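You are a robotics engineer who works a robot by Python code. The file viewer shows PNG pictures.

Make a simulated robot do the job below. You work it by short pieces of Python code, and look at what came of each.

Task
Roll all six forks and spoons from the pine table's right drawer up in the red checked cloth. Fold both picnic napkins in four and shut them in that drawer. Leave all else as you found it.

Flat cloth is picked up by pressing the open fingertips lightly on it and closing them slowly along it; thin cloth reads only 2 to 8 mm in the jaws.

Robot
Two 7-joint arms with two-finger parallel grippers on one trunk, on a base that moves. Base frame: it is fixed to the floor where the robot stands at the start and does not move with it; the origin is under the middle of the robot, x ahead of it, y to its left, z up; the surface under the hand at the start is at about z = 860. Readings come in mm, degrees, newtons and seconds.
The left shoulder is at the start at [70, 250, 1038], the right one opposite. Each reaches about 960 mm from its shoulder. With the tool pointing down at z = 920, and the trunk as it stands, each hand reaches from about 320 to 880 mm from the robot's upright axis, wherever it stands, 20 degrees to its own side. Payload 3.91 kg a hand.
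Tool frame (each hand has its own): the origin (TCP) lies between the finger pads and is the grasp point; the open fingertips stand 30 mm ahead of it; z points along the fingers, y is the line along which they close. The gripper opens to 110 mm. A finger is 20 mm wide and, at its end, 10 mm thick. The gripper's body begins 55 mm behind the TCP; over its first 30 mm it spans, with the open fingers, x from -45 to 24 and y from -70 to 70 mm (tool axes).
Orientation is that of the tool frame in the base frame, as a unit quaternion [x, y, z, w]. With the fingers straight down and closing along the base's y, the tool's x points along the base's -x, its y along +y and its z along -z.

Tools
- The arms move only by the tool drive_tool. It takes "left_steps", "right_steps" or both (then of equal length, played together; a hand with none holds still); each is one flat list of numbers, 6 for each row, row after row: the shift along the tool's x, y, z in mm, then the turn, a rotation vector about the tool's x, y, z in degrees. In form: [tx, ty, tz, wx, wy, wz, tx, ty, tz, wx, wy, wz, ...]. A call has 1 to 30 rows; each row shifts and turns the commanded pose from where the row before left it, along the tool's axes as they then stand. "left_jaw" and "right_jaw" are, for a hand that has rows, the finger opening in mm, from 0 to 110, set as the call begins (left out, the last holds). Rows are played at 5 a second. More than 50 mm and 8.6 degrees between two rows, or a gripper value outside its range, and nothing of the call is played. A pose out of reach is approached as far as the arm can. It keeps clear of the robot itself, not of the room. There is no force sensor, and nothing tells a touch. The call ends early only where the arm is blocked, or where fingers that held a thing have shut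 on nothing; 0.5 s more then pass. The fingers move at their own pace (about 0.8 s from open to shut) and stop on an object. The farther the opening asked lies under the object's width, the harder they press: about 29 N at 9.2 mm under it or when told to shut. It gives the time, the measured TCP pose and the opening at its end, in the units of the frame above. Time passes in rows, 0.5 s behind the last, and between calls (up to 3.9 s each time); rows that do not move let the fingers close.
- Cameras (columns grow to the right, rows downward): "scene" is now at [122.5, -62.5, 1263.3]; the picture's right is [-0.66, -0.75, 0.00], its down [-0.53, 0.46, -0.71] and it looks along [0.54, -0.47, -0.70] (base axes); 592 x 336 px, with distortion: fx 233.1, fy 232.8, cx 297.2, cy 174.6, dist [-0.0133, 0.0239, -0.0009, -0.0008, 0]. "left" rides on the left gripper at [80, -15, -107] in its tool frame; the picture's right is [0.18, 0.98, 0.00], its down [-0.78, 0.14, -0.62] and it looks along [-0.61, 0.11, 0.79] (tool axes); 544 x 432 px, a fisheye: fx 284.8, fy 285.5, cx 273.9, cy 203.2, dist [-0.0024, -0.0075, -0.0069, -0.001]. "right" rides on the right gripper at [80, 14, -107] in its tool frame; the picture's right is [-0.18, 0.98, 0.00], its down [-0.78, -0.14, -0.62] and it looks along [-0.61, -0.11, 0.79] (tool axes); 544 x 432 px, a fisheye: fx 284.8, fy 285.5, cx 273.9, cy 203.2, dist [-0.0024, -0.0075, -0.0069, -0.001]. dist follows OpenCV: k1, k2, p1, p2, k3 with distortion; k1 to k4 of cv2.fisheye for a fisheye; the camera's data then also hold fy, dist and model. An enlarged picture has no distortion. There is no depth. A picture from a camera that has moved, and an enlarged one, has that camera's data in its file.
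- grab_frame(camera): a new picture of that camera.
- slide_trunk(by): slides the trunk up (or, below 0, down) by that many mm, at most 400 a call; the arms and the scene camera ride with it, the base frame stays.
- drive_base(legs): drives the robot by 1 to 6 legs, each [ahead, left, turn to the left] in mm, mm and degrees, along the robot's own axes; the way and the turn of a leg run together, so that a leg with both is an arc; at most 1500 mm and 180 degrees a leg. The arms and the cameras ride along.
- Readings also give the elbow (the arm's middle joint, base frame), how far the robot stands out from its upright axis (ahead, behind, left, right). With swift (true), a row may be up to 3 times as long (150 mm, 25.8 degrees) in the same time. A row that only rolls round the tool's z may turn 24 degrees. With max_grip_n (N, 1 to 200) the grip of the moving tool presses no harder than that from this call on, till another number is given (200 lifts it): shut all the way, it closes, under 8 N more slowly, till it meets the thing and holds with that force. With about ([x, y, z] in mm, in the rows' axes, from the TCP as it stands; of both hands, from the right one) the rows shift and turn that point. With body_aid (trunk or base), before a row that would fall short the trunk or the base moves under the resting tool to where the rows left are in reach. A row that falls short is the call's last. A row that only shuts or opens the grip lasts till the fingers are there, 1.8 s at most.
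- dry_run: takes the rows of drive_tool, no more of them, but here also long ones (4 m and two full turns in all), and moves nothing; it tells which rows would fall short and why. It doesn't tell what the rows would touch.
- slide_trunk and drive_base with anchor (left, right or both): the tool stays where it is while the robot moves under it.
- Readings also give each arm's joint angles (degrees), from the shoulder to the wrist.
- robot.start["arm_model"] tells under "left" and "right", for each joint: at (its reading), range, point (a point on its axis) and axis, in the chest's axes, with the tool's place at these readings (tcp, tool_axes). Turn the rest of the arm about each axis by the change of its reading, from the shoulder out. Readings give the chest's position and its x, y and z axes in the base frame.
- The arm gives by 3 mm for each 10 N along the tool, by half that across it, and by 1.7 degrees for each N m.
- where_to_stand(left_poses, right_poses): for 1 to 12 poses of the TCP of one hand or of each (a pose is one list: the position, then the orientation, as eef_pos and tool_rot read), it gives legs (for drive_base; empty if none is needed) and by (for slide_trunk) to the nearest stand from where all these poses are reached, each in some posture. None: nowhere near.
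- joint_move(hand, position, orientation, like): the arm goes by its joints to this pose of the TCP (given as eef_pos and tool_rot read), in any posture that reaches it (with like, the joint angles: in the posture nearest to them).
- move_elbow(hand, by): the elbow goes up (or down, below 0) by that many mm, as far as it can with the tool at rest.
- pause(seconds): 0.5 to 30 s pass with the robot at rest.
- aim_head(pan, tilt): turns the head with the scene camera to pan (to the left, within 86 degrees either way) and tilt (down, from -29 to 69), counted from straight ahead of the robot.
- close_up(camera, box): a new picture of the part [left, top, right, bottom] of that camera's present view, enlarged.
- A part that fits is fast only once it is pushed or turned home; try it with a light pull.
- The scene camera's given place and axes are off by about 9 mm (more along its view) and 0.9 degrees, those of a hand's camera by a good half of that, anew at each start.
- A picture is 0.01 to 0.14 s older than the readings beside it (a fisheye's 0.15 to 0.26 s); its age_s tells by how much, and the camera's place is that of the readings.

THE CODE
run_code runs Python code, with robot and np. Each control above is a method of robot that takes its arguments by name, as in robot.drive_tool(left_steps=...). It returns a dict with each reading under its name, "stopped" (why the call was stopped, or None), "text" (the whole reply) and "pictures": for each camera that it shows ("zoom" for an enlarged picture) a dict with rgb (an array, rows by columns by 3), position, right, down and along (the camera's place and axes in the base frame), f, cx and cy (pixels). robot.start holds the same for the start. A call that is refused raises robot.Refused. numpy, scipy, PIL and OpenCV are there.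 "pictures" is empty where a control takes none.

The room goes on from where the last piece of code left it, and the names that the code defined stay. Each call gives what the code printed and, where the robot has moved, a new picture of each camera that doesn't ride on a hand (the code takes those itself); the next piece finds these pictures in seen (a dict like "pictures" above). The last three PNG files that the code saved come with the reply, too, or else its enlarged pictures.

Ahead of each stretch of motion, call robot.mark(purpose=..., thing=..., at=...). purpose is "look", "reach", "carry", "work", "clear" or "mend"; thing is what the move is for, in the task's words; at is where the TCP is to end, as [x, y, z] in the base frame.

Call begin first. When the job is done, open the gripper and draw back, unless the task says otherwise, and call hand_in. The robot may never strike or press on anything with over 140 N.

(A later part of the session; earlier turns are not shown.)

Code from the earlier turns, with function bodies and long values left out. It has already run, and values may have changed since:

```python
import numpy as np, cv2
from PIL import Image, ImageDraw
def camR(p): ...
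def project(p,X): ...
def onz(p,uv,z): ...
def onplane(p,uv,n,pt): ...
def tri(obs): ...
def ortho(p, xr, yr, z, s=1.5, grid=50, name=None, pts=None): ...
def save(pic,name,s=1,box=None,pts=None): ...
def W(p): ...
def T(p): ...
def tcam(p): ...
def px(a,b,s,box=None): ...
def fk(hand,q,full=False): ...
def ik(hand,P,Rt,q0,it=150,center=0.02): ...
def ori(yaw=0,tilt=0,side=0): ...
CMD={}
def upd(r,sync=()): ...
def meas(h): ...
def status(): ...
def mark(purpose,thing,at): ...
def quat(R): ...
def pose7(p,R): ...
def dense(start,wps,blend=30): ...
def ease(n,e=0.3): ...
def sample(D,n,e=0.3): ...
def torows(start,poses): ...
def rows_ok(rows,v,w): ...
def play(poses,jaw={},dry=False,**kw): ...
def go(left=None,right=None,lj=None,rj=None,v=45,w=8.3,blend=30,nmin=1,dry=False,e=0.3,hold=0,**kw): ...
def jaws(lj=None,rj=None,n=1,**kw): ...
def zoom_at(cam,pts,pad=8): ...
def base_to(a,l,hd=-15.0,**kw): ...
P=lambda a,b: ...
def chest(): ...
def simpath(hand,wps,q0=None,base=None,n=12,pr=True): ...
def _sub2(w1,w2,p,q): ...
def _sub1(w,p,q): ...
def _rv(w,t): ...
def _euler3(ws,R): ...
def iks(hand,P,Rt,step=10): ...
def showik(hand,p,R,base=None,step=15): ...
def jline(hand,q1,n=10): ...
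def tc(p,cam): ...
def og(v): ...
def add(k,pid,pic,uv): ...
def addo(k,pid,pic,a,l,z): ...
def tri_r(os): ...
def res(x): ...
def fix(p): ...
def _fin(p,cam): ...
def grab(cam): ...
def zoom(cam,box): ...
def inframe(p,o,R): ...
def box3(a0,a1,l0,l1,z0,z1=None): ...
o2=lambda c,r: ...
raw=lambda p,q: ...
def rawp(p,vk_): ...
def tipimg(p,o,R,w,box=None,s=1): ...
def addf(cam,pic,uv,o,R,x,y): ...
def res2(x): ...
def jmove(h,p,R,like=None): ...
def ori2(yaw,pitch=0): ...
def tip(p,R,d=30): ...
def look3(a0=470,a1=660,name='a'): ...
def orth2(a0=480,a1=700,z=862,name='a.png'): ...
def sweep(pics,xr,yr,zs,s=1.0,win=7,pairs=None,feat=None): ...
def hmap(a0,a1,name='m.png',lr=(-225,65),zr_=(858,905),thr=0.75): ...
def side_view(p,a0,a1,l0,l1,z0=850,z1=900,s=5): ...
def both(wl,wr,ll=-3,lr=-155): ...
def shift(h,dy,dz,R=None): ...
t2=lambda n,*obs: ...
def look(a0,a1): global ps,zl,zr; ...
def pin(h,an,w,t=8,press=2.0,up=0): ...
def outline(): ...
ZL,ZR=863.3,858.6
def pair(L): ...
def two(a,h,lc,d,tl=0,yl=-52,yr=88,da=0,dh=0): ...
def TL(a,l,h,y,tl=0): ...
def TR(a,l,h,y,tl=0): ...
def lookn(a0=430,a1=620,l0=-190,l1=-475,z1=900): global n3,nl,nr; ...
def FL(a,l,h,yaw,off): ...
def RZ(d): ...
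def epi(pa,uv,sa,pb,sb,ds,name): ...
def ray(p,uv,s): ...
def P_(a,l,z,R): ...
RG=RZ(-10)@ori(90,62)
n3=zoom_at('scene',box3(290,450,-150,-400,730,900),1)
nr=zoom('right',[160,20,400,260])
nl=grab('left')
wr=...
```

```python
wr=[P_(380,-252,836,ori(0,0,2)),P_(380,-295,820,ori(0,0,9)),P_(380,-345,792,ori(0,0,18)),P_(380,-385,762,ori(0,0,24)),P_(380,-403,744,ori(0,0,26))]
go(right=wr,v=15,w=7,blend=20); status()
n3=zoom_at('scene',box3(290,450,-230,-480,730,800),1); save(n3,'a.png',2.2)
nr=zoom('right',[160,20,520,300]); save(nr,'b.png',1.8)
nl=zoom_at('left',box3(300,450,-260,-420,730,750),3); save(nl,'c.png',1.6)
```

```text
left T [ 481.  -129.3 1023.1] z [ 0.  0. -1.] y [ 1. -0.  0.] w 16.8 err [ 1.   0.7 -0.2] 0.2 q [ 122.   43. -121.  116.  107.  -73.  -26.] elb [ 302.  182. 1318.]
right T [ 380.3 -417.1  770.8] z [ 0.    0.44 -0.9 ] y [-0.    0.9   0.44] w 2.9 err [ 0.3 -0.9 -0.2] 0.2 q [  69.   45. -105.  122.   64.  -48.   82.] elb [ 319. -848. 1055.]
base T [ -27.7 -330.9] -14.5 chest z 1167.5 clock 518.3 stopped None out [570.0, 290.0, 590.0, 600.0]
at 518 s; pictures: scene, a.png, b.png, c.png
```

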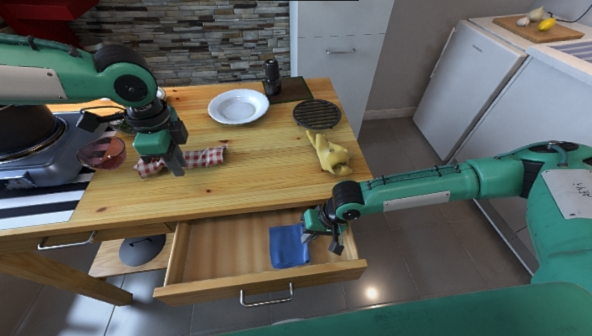

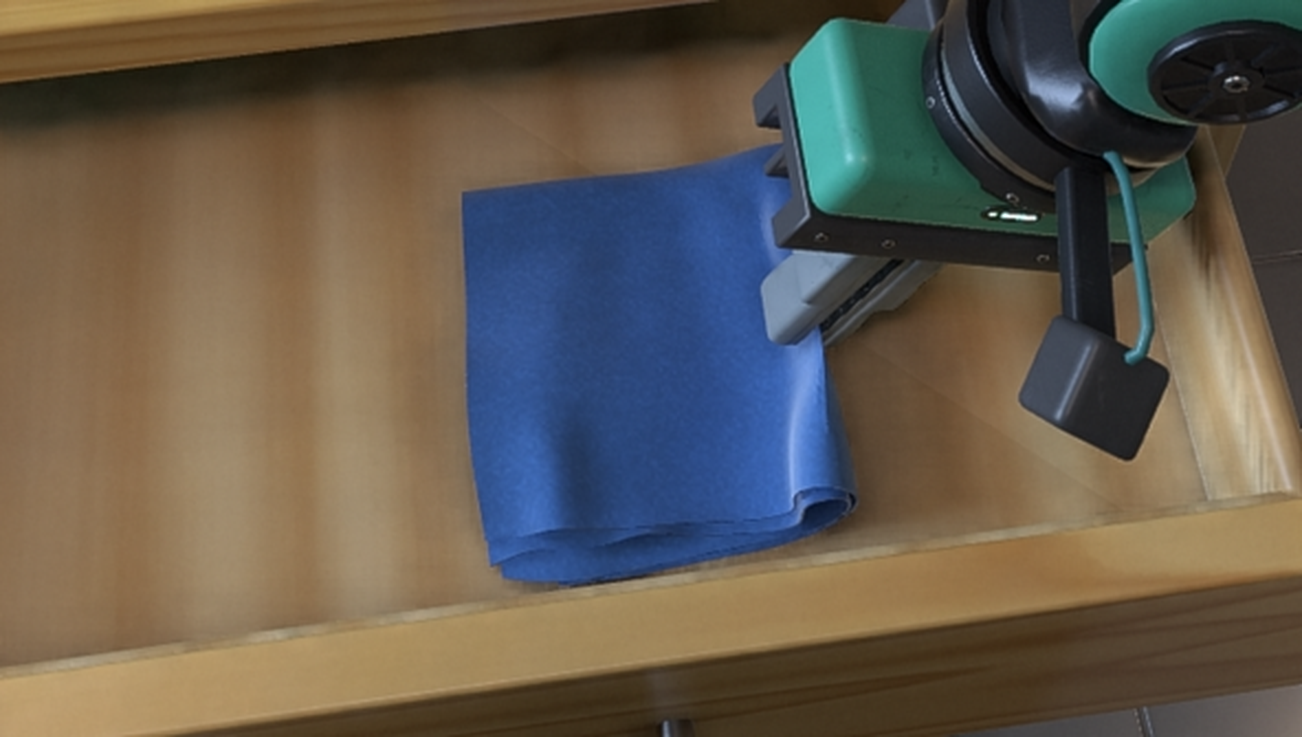

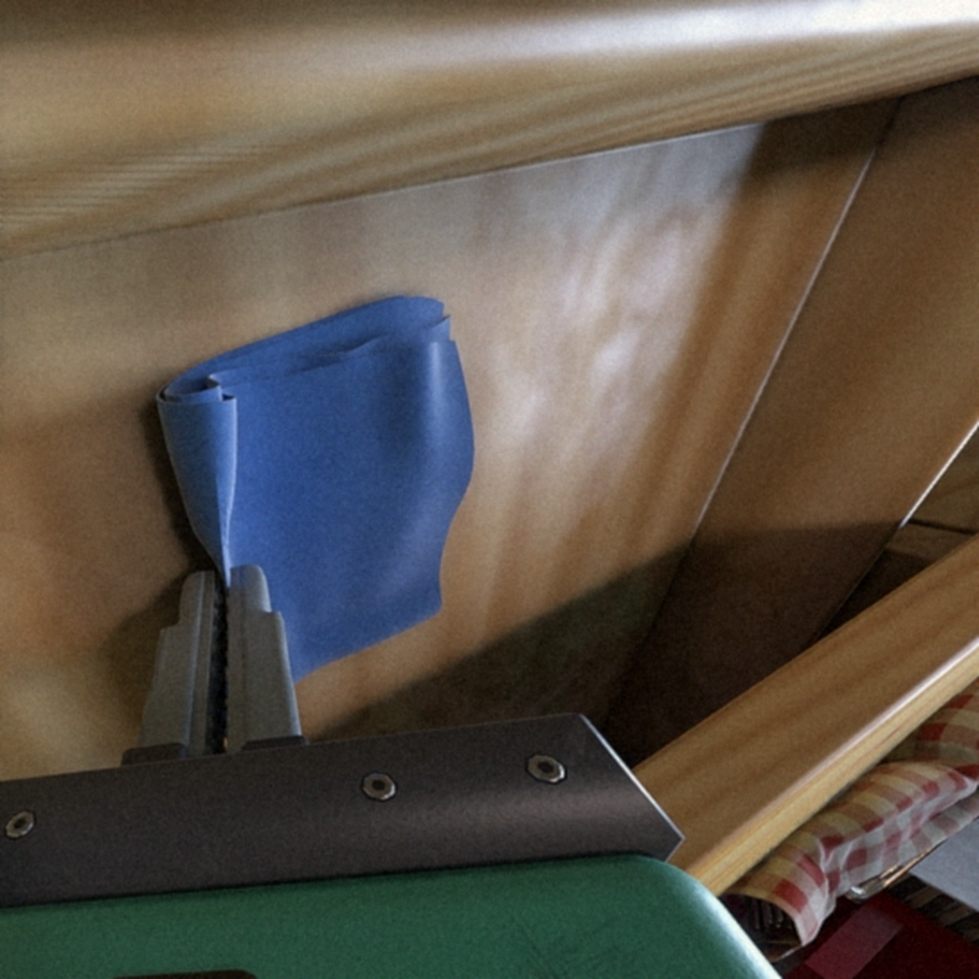

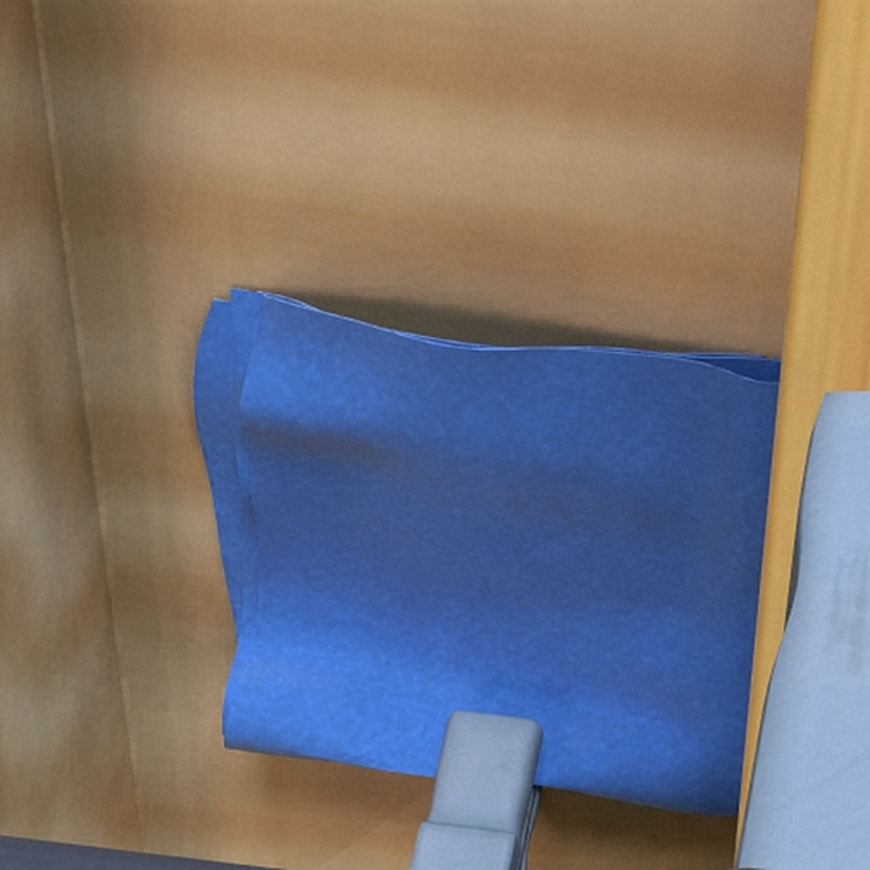

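```python
z2=zoom_at('right',box3(590,680,60,-200,858,900),4); save(z2,'a.png',2)
```

```text
at 518 s; pictures: a.png
```

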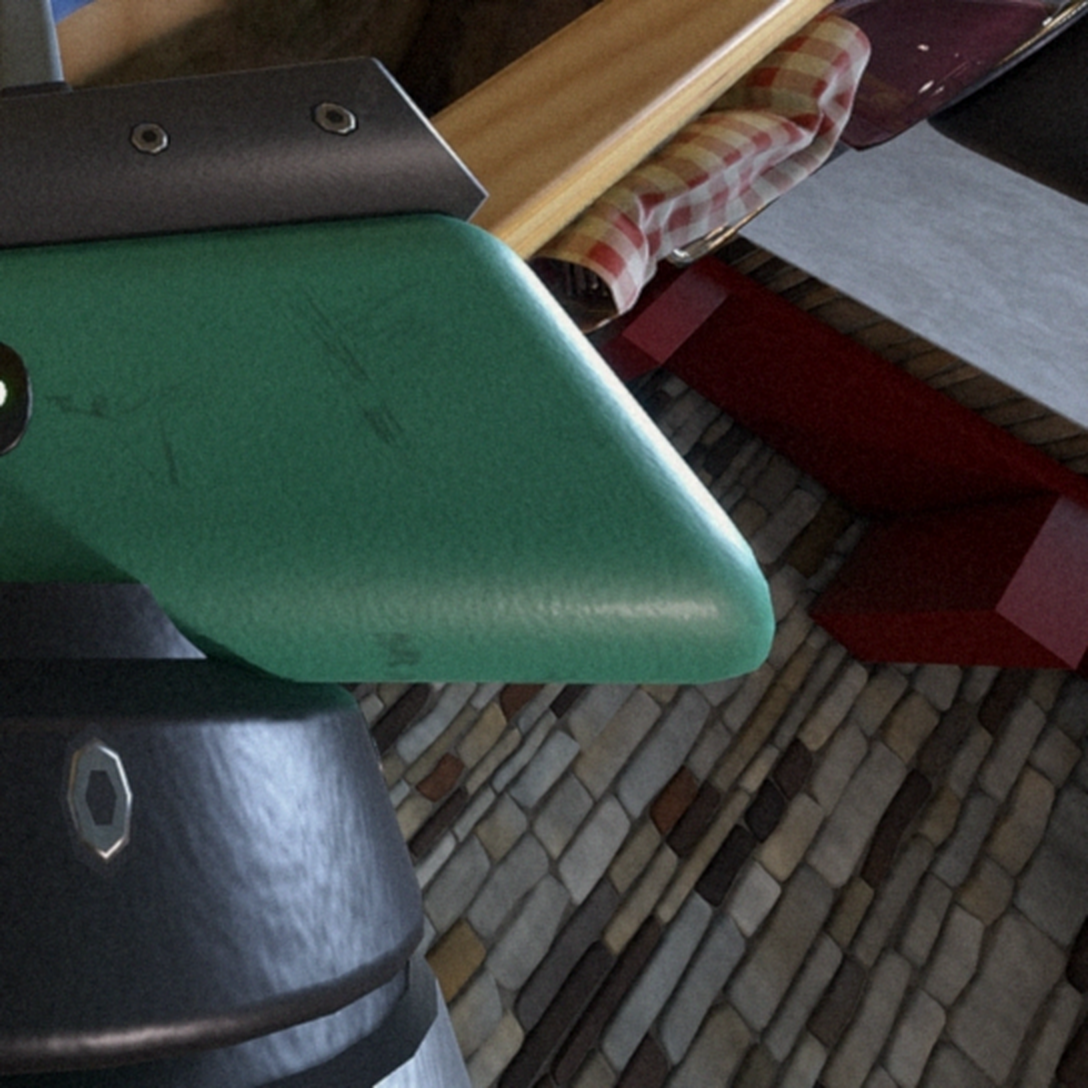

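```python
pr,R2=CMD['right']
mark('clear','blue picnic napkin',pr+[0,-20,150])
go(right=[(pr+[0,-2,0],R2)],rj=20,nmin=2,max_grip_n=200)
wr=[(pr+[0,-20,26],R2),P_(375,-432,830,ori(0,0,15)),P_(390,-460,930,ori(20,0,8)),P_(520,-540,ZR+130,ori(80,0,0))]
go(right=wr,dry=True)
go(right=wr,v=32,blend=20); status()
n3=zoom_at('scene',box3(290,450,-230,-480,730,800),1); save(n3,'a.png',1.6)
y0=zoom_at('scene',box3(505,735,-425,-610,860,910),1); save(y0,'b.png',2.2)
y1=zoom_at('right',box3(505,730,-430,-605,860,910),2); save(y1,'c.png',2.2)
```

```text
DRY every row is in reach
left T [ 481.  -129.4 1023.1] z [ 0.  0. -1.] y [ 1. -0.  0.] w 16.8 err [ 1.   0.6 -0.2] 0.2 q [ 122.   43. -121.  116.  107.  -73.  -26.] elb [ 302.  181. 1317.]
right T [ 519.7 -540.3 1018.1] z [ 0. -0. -1.] y [-0.98  0.17 -0.  ] w 19.8 err [-0.3 -0.3 -0.5] 0.3 q [ 99.  47. -94. 110.  96. -90. -17.] elb [ 328. -860. 1209.]
base T [ -27.7 -330.9] -14.5 chest z 1166.3 clock 523.5 stopped None out [610.0, 290.0, 590.0, 600.0]
at 524 s; pictures: scene, a.png, b.png, c.png
```

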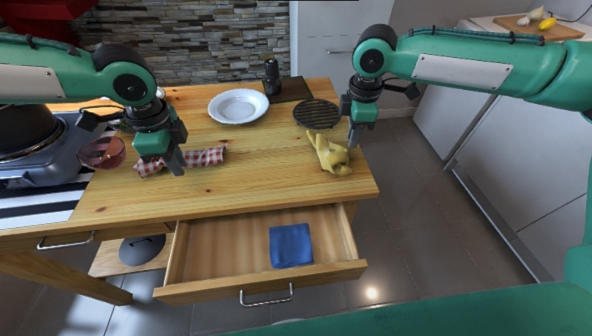

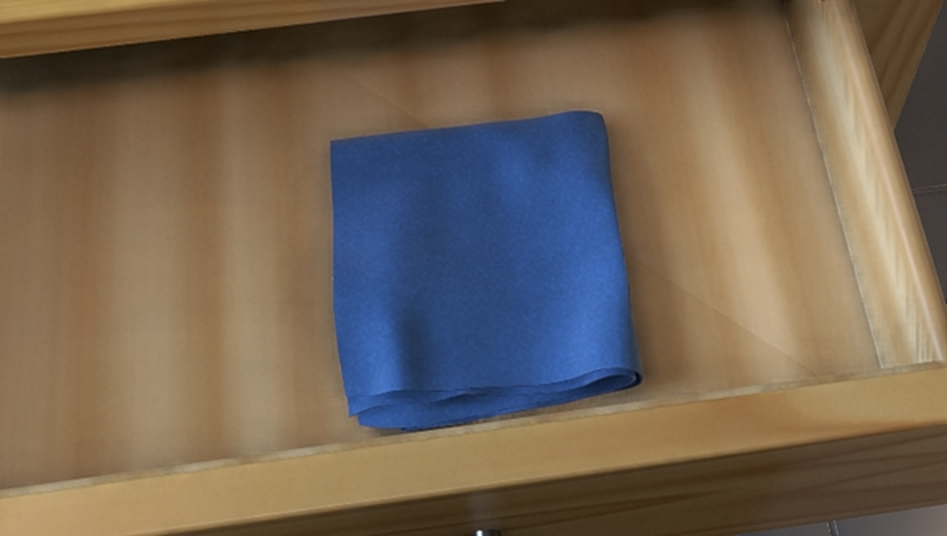

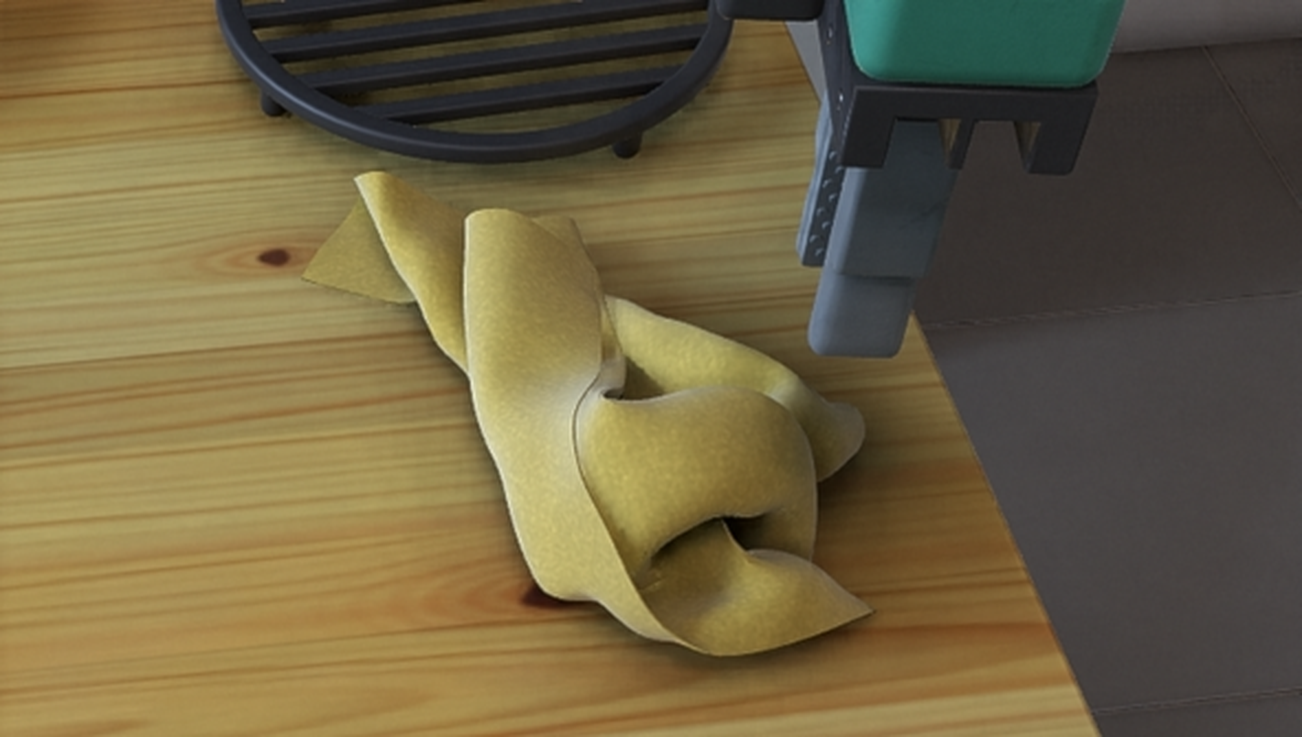

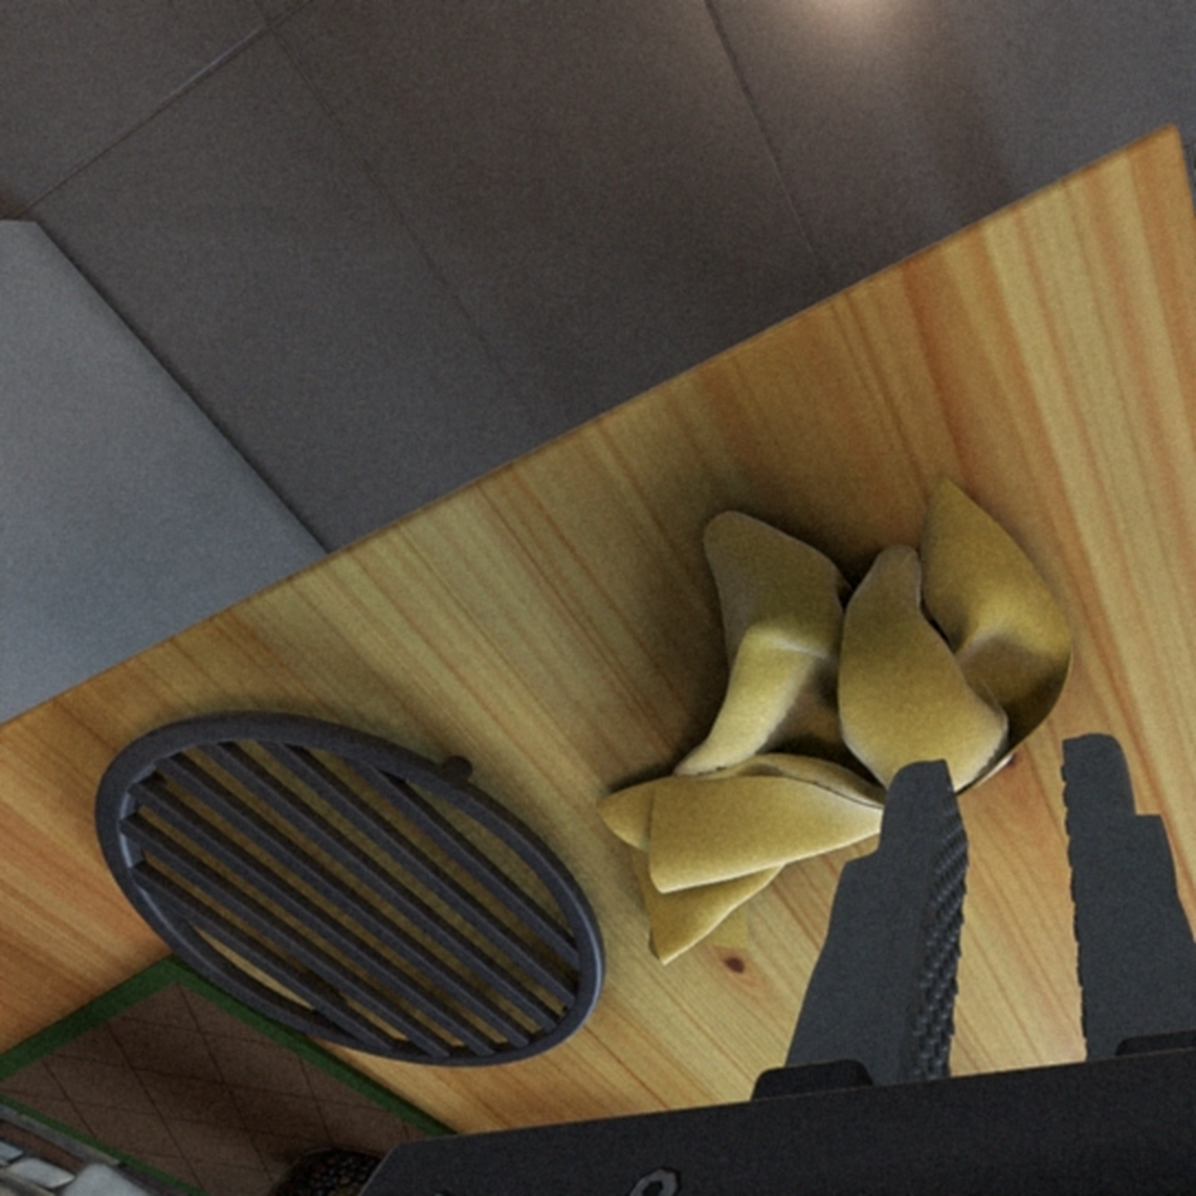

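```python
t2('E',(y0,(875,611),2.2),(y1,(946,477),2.2))
t2('F',(y0,(302,279),2.2),(y1,(746,948),2.2))
t2('G?',(y0,(575,218),2.2),(y1,(598,805),2.2))
t2('foldtop',(y0,(468,212),2.2),(y1,(660,892),2.2))
t2('fold2',(y0,(357,178),2.2),(y1,(663,963),2.2))
t2('hemE',(y0,(720,655),2.2),(y1,(1071,660),2.2))
y2=zoom_at('right',box3(505,620,-490,-600,860,900),2); save(y2,'a.png',2)
y3=zoom_at('right',box3(620,730,-435,-550,860,900),2); save(y3,'b.png',2)
y4=zoom_at('scene',box3(505,600,-490,-600,860,900),1); save(y4,'c.png',2)
```

```text
E [ 528.9 -575.4  861.2] [0.2, 0.2]
F [ 684.1 -435.3  860.7] [1.6, 1.6]
G? [ 686.2 -522.2  874.7] [1.5, 1.5]
foldtop [ 681.7 -486.5  884.4] [1.8, 1.8]
fold2 [ 703.2 -455.1  883.2] [1.8, 1.8]
hemE [ 508.  -520.4  878.7] [3.0, 3.0]
at 524 s; pictures: a.png, b.png, c.png
```

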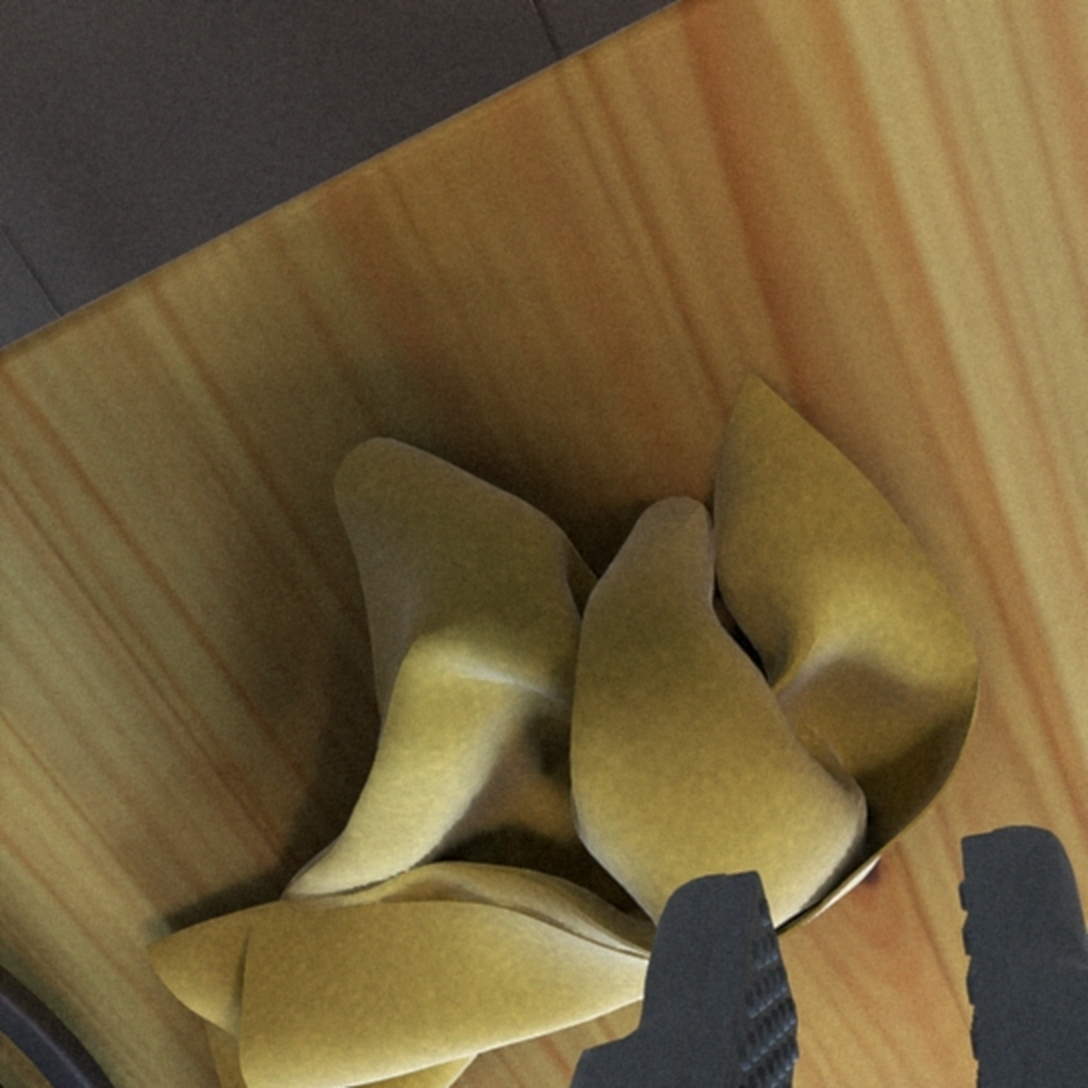

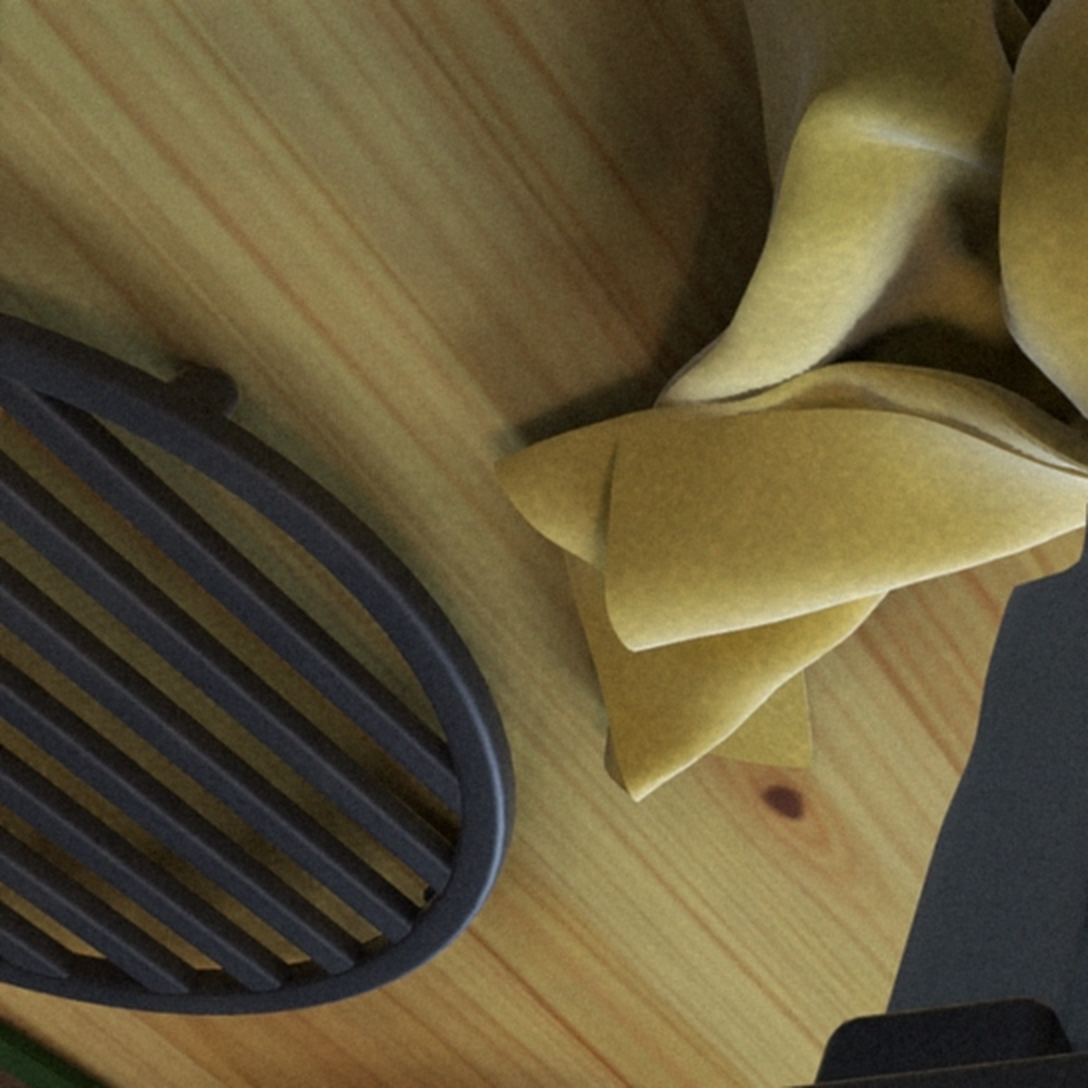

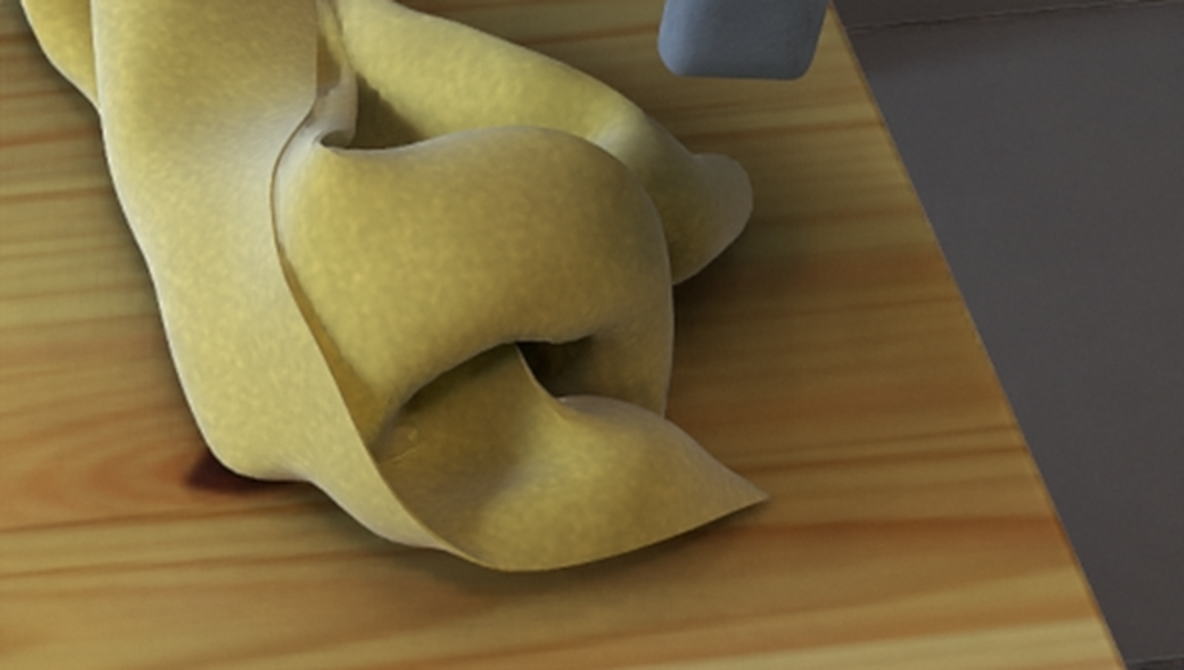

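```python
def match(pa,uv,sa,pb,poly,sb):
    poly=np.array(poly,float); best=None
    for i in range(len(poly)-1):
        for t in np.linspace(0,1,20):
            q=poly[i]*(1-t)+poly[i+1]*t; X,e=tri([(pa,px(*uv,sa)),(pb,px(*q,sb))])
            if best is None or sum(e)<best[0]: best=(sum(e),X,q)
    return best
poly=[(755,375),(850,460),(930,560),(972,640),(978,700),(955,770),(900,842),(840,890),(780,932)]
for uv in ((700,528),(620,555),(510,571),(445,545),(405,505),(374,460),(345,405)):
    e,X,q=match(y4,uv,2,y2,poly,2); print(uv,X.round(1),round(e,1),q.round())
print([onz(y4,px(*uv,2),861).round(1).tolist() for uv in ((215,462),(300,482),(385,540))])
Image.fromarray(np.hstack([ortho(p,(490,600),(-590,-470),880,5,grid=10) for p in (y2,y4)])).save('a.png')
```

```text
(700, 528) [ 517.8 -558.8  868.8] 0.2 [854. 465.]
(620, 555) [ 510.9 -542.4  872.7] 0.2 [926. 555.]
(510, 571) [ 508.7 -523.4  873.9] 0.2 [974. 656.]
(445, 545) [ 513.  -512.9  877.3] 0.2 [970. 726.]
(405, 505) [ 518.4 -507.   881.8] 0.2 [952. 774.]
(374, 460) [ 525.9 -503.   885.2] 0.2 [920. 815.]
(345, 405) [ 534.6 -499.6  889.5] 0.2 [881. 857.]
[[549.0, -483.5, 861.0], [542.7, -497.0, 861.0], [528.3, -508.5, 861.0]]
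at 524 s; pictures: a.png
```

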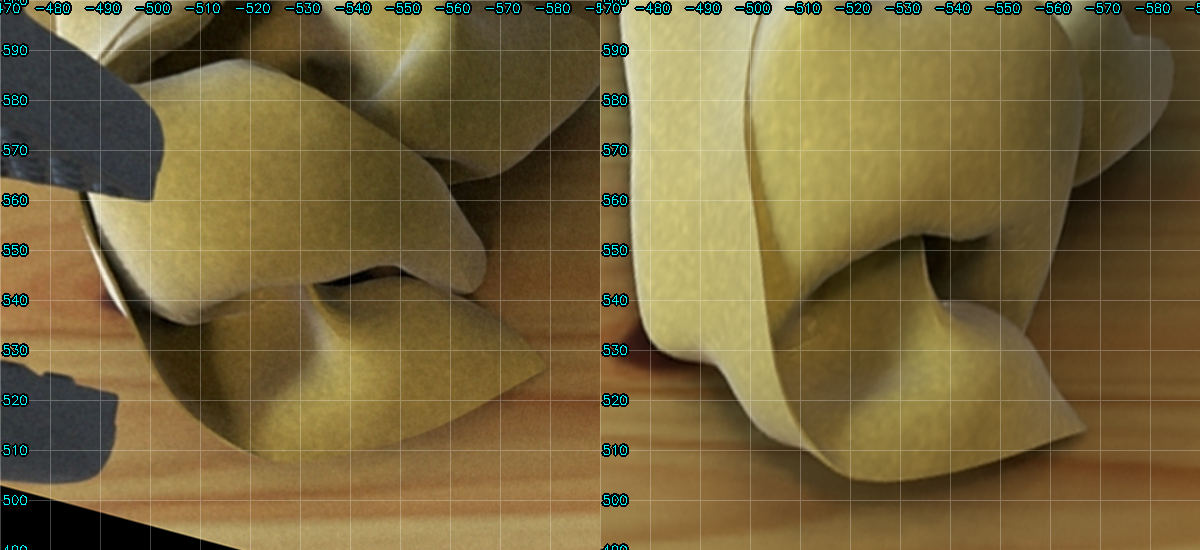

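```python
RY=ori(42)
mark('reach','yellow picnic napkin',P_(517.5,-511,864,RY)[0])
go(right=[P_(517.5,-513,925,ori(50)),P_(517.5,-511,900,RY)],rj=24,v=24,blend=15)
y2=zoom('right',[190,60,380,250]); save(y2,'a.png',1.6)
go(right=[P_(517.5,-511,864,RY)],v=12)
y2=zoom('right',[190,60,380,250]); save(y2,'b.png',1.6)
jaws(rj=0,n=1,max_grip_n=7); jaws(rj=0,n=1,max_grip_n=20); status()
y2=zoom('right',[190,60,380,250]); save(y2,'c.png',1.6)
```

```text
left T [ 481.  -129.3 1023.2] z [ 0.  0. -1.] y [ 1. -0.  0.] w 16.8 err [ 1.   0.7 -0.1] 0.2 q [ 122.   43. -121.  116.  107.  -73.  -26.] elb [ 301.  181. 1315.]
right T [ 517.1 -512.1  894.4] z [-0. -0. -1.] y [-0.67  0.74  0.  ] w 1.8 err [-0.4 -1.1  0.4] 0.1 q [  90.   43. -102.  109.   86.  -79.   25.] elb [ 352. -837. 1159.]
base T [ -27.7 -330.9] -14.5 chest z 1163.4 clock 528.6 stopped None out [600.0, 290.0, 590.0, 580.0]
at 529 s; pictures: scene, a.png, b.png, c.png
```

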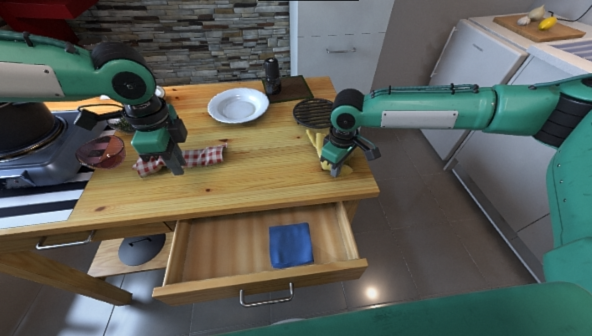

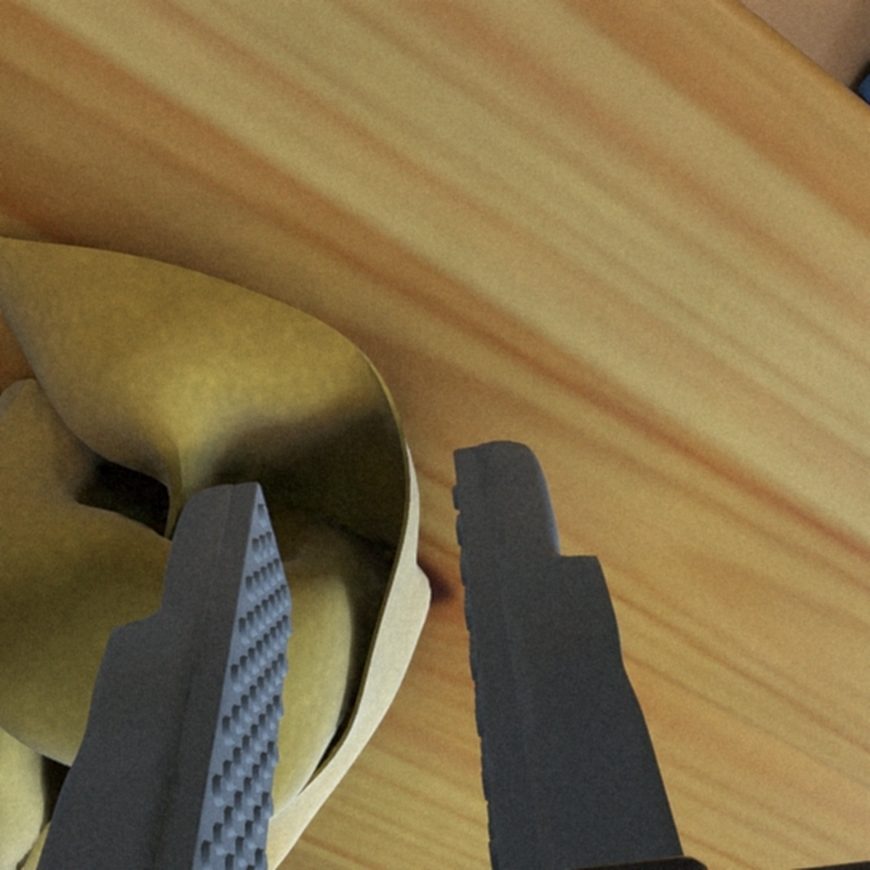

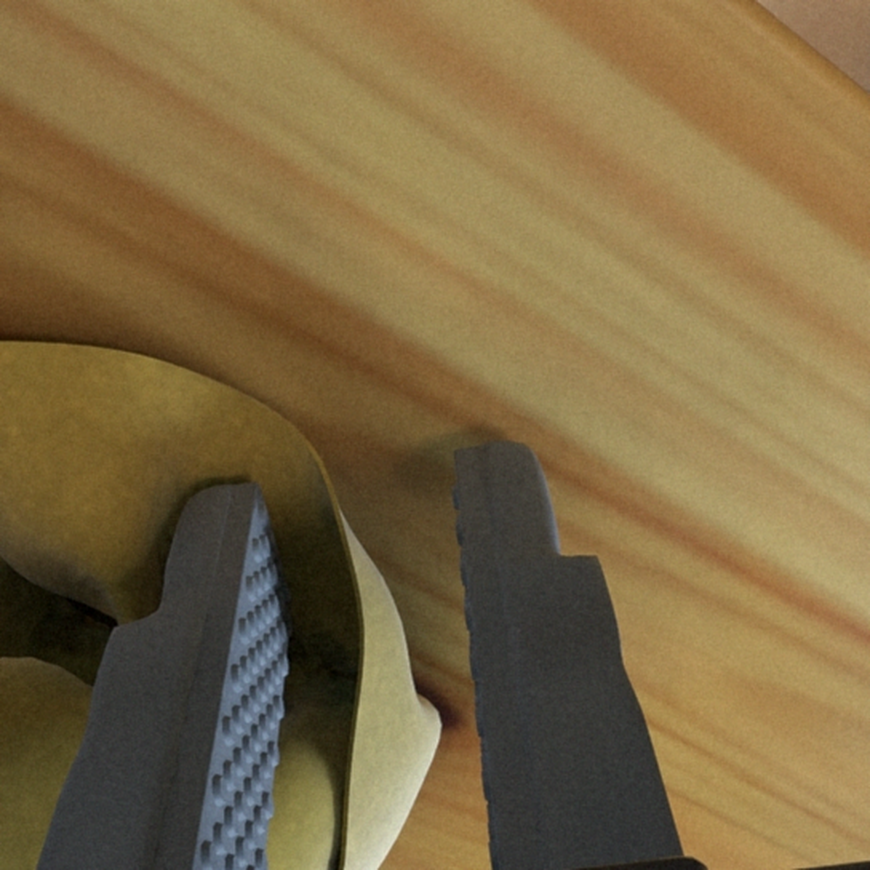

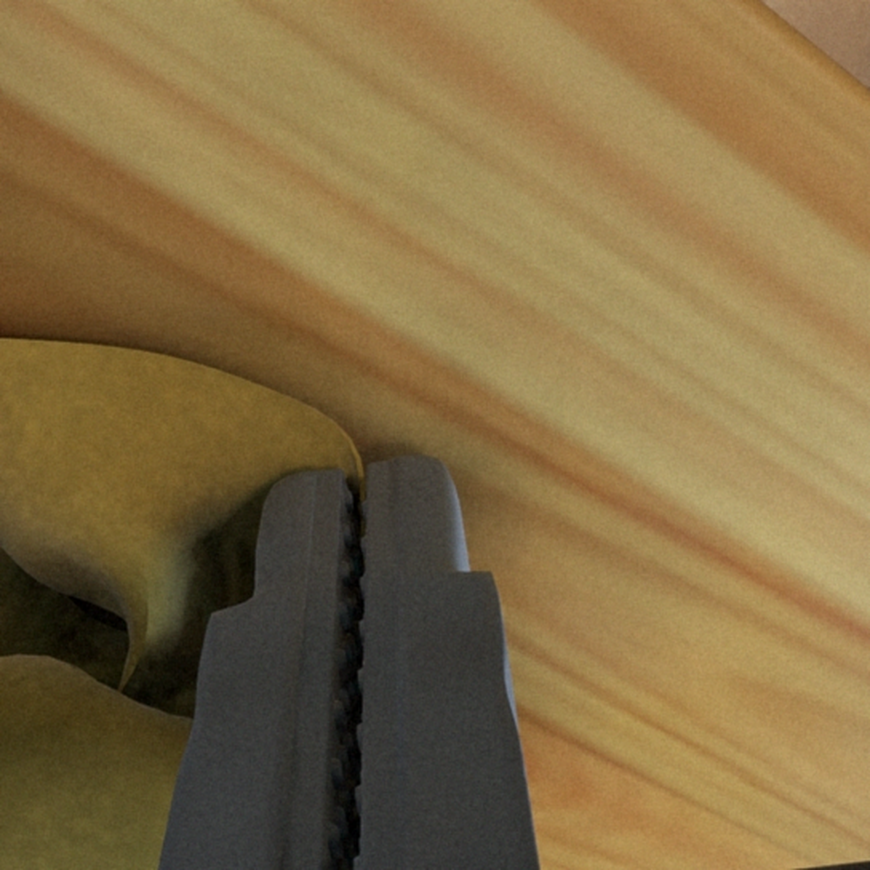

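```python
wr=[P_(525,-495,ZR+110,ori(50)),P_(525,-440,ZR+240,ori(68)),P_(510,-400,ZR+320,ori(80))]
wl=[P_(490,-190,ZL+165,ori(-90,0,-62))]
go(left=wl,right=wr,dry=True)
mark('work','yellow picnic napkin',wr[-1][0])
go(left=wl,right=wr,lj=28,v=30); status()
n3=zoom_at('scene',box3(470,560,-280,-500,880,1210),1); save(n3,'a.png',2.2)
nl=zoom('left',[150,60,400,280]); save(nl,'b.png',1.8)
nr=zoom('right',[160,20,380,230]); save(nr,'c.png',1.8)
```

```text
DRY every row is in reach
left T [ 491.1 -161.2 1041.9] z [-0.   -0.88 -0.47] y [ 1. -0. -0.] w 27.8 err [ 1.1  2.3 -0.5] 0.2 q [  94.   64. -100.  113.  145.  -44.  -69.] elb [ 232.  270. 1177.]
right T [ 509.2 -399.9 1208.6] z [ 0. -0. -1.] y [-0.98  0.17 -0.  ] w 1.8 err [-0.8  0.1  0. ] 0.2 q [ 112.   26.  -84.   96.  112. -103.   -7.] elb [ 383. -738. 1309.]
base T [ -27.7 -330.9] -14.5 chest z 1166.2 clock 532.6 stopped None out [600.0, 290.0, 680.0, 480.0]
at 535 s; pictures: scene, a.png, b.png, c.png
```

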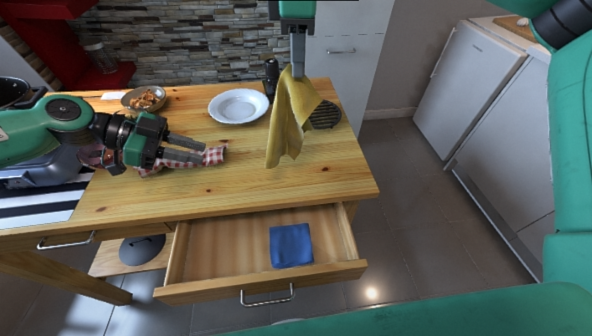

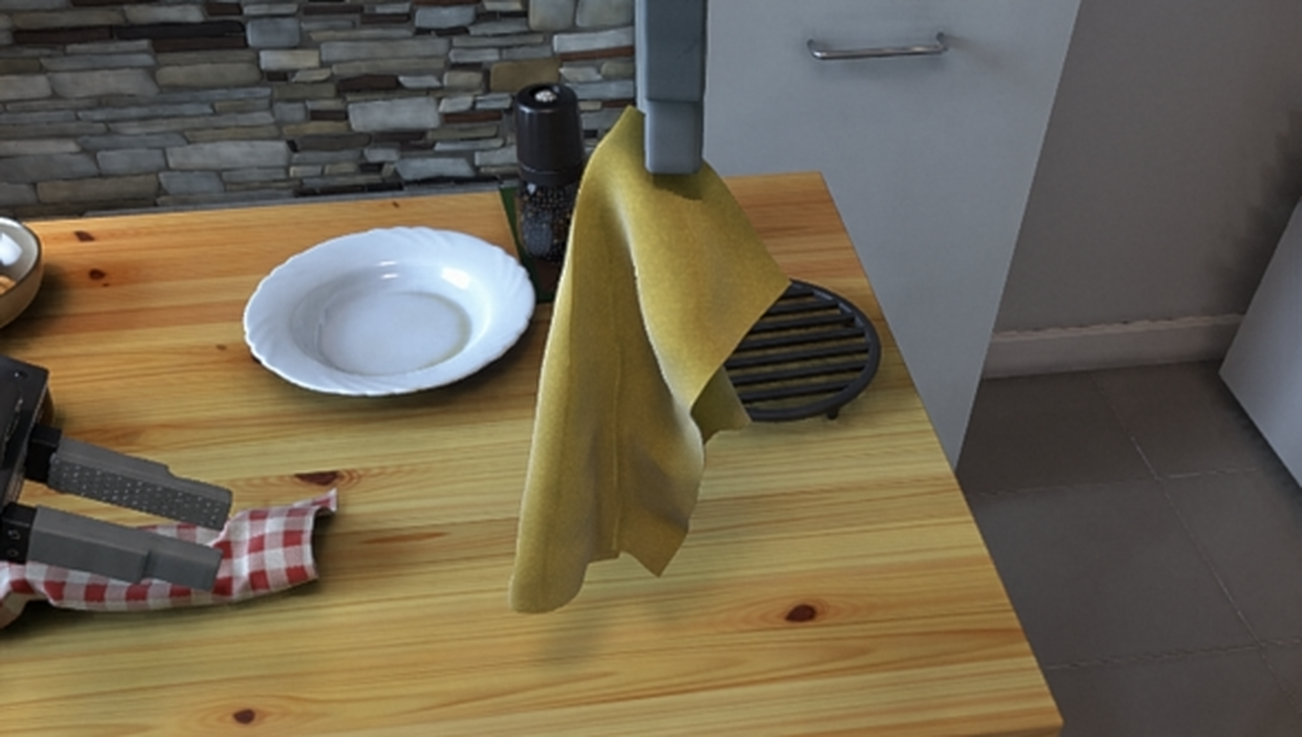

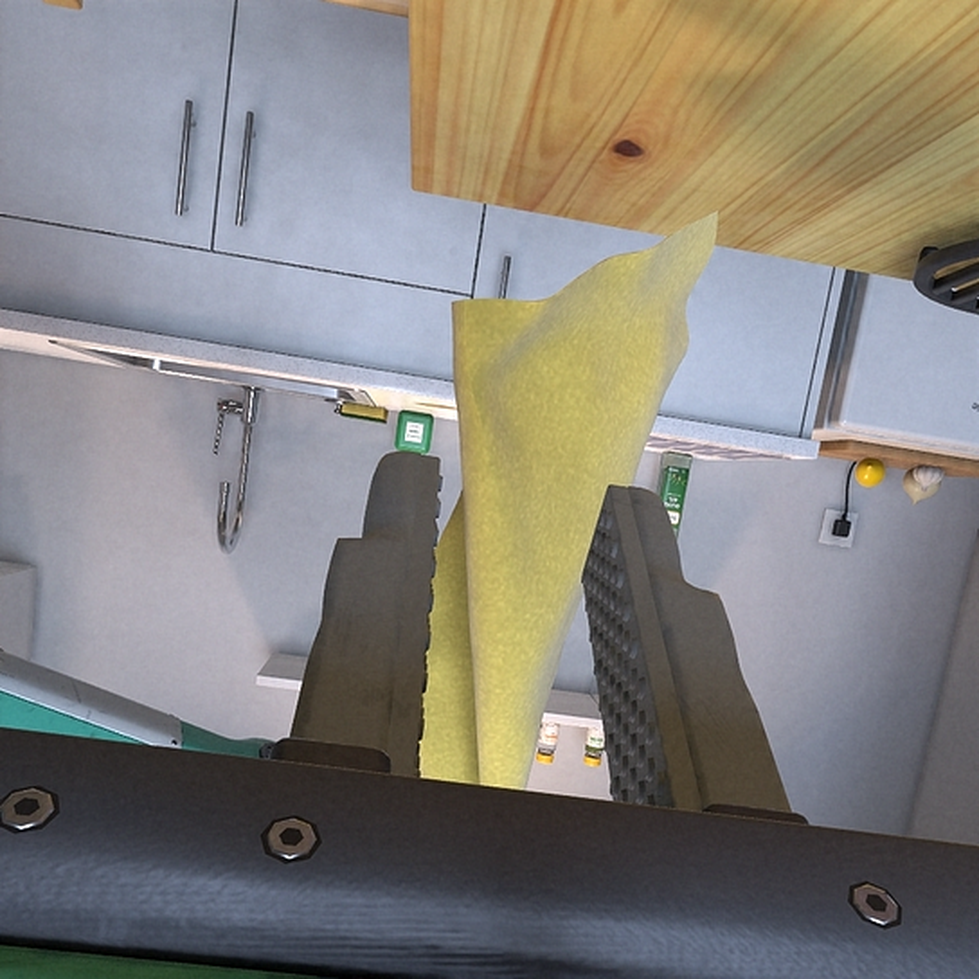

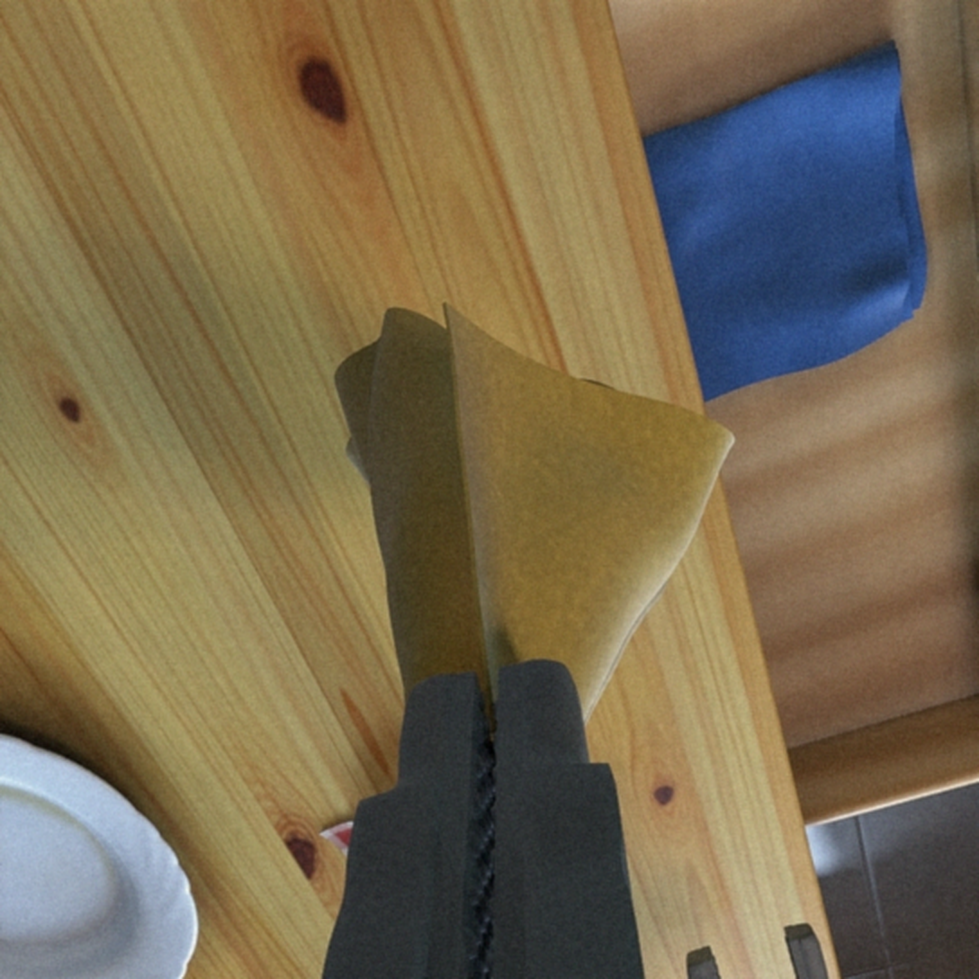

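```python
E=t2('E',(n3,(792,283),2.2),(nr,(445,303),1.8))
t2('side',(n3,(692,412),2.2),(nr,(734,440),1.8))
t2('G',(n3,(750,425),2.2),(nr,(388,308),1.8))
pr,R0=CMD['right']; ftip=pr+R0[:,2]*30
dyaw=-140; newtip=np.array([520,-385,ZR+290])
E2=newtip+RZ(dyaw)@(E-ftip); dirE=RZ(dyaw)@(ftip-E); dirE[2]=0; dirE/=np.linalg.norm(dirE); print(E2,dirE)
angE=np.degrees(np.arctan2(dirE[1],dirE[0]))
RLh=RZ(angE+90)@ori(-90,0,-84)
wl=[tip(E2-RLh[:,2]*55,RLh)]
wr=[P_(515,-392,ZR+305,ori(10)),tip(newtip,ori(80+dyaw))]
go(left=wl,right=wr,dry=True)
```

```text
E [ 500.7 -447.8 1129.4] [0.2, 0.2]
side [ 459.5 -401.1 1099.7] [0.2, 0.2]
G [ 523.9 -439.3 1036.9] [1.0, 1.0]
[ 496.35658845 -342.4198767  1099.38741721] [ 0.48545131 -0.87426371  0.        ]
DRY every row is in reach
at 535 s; pictures: scene
```

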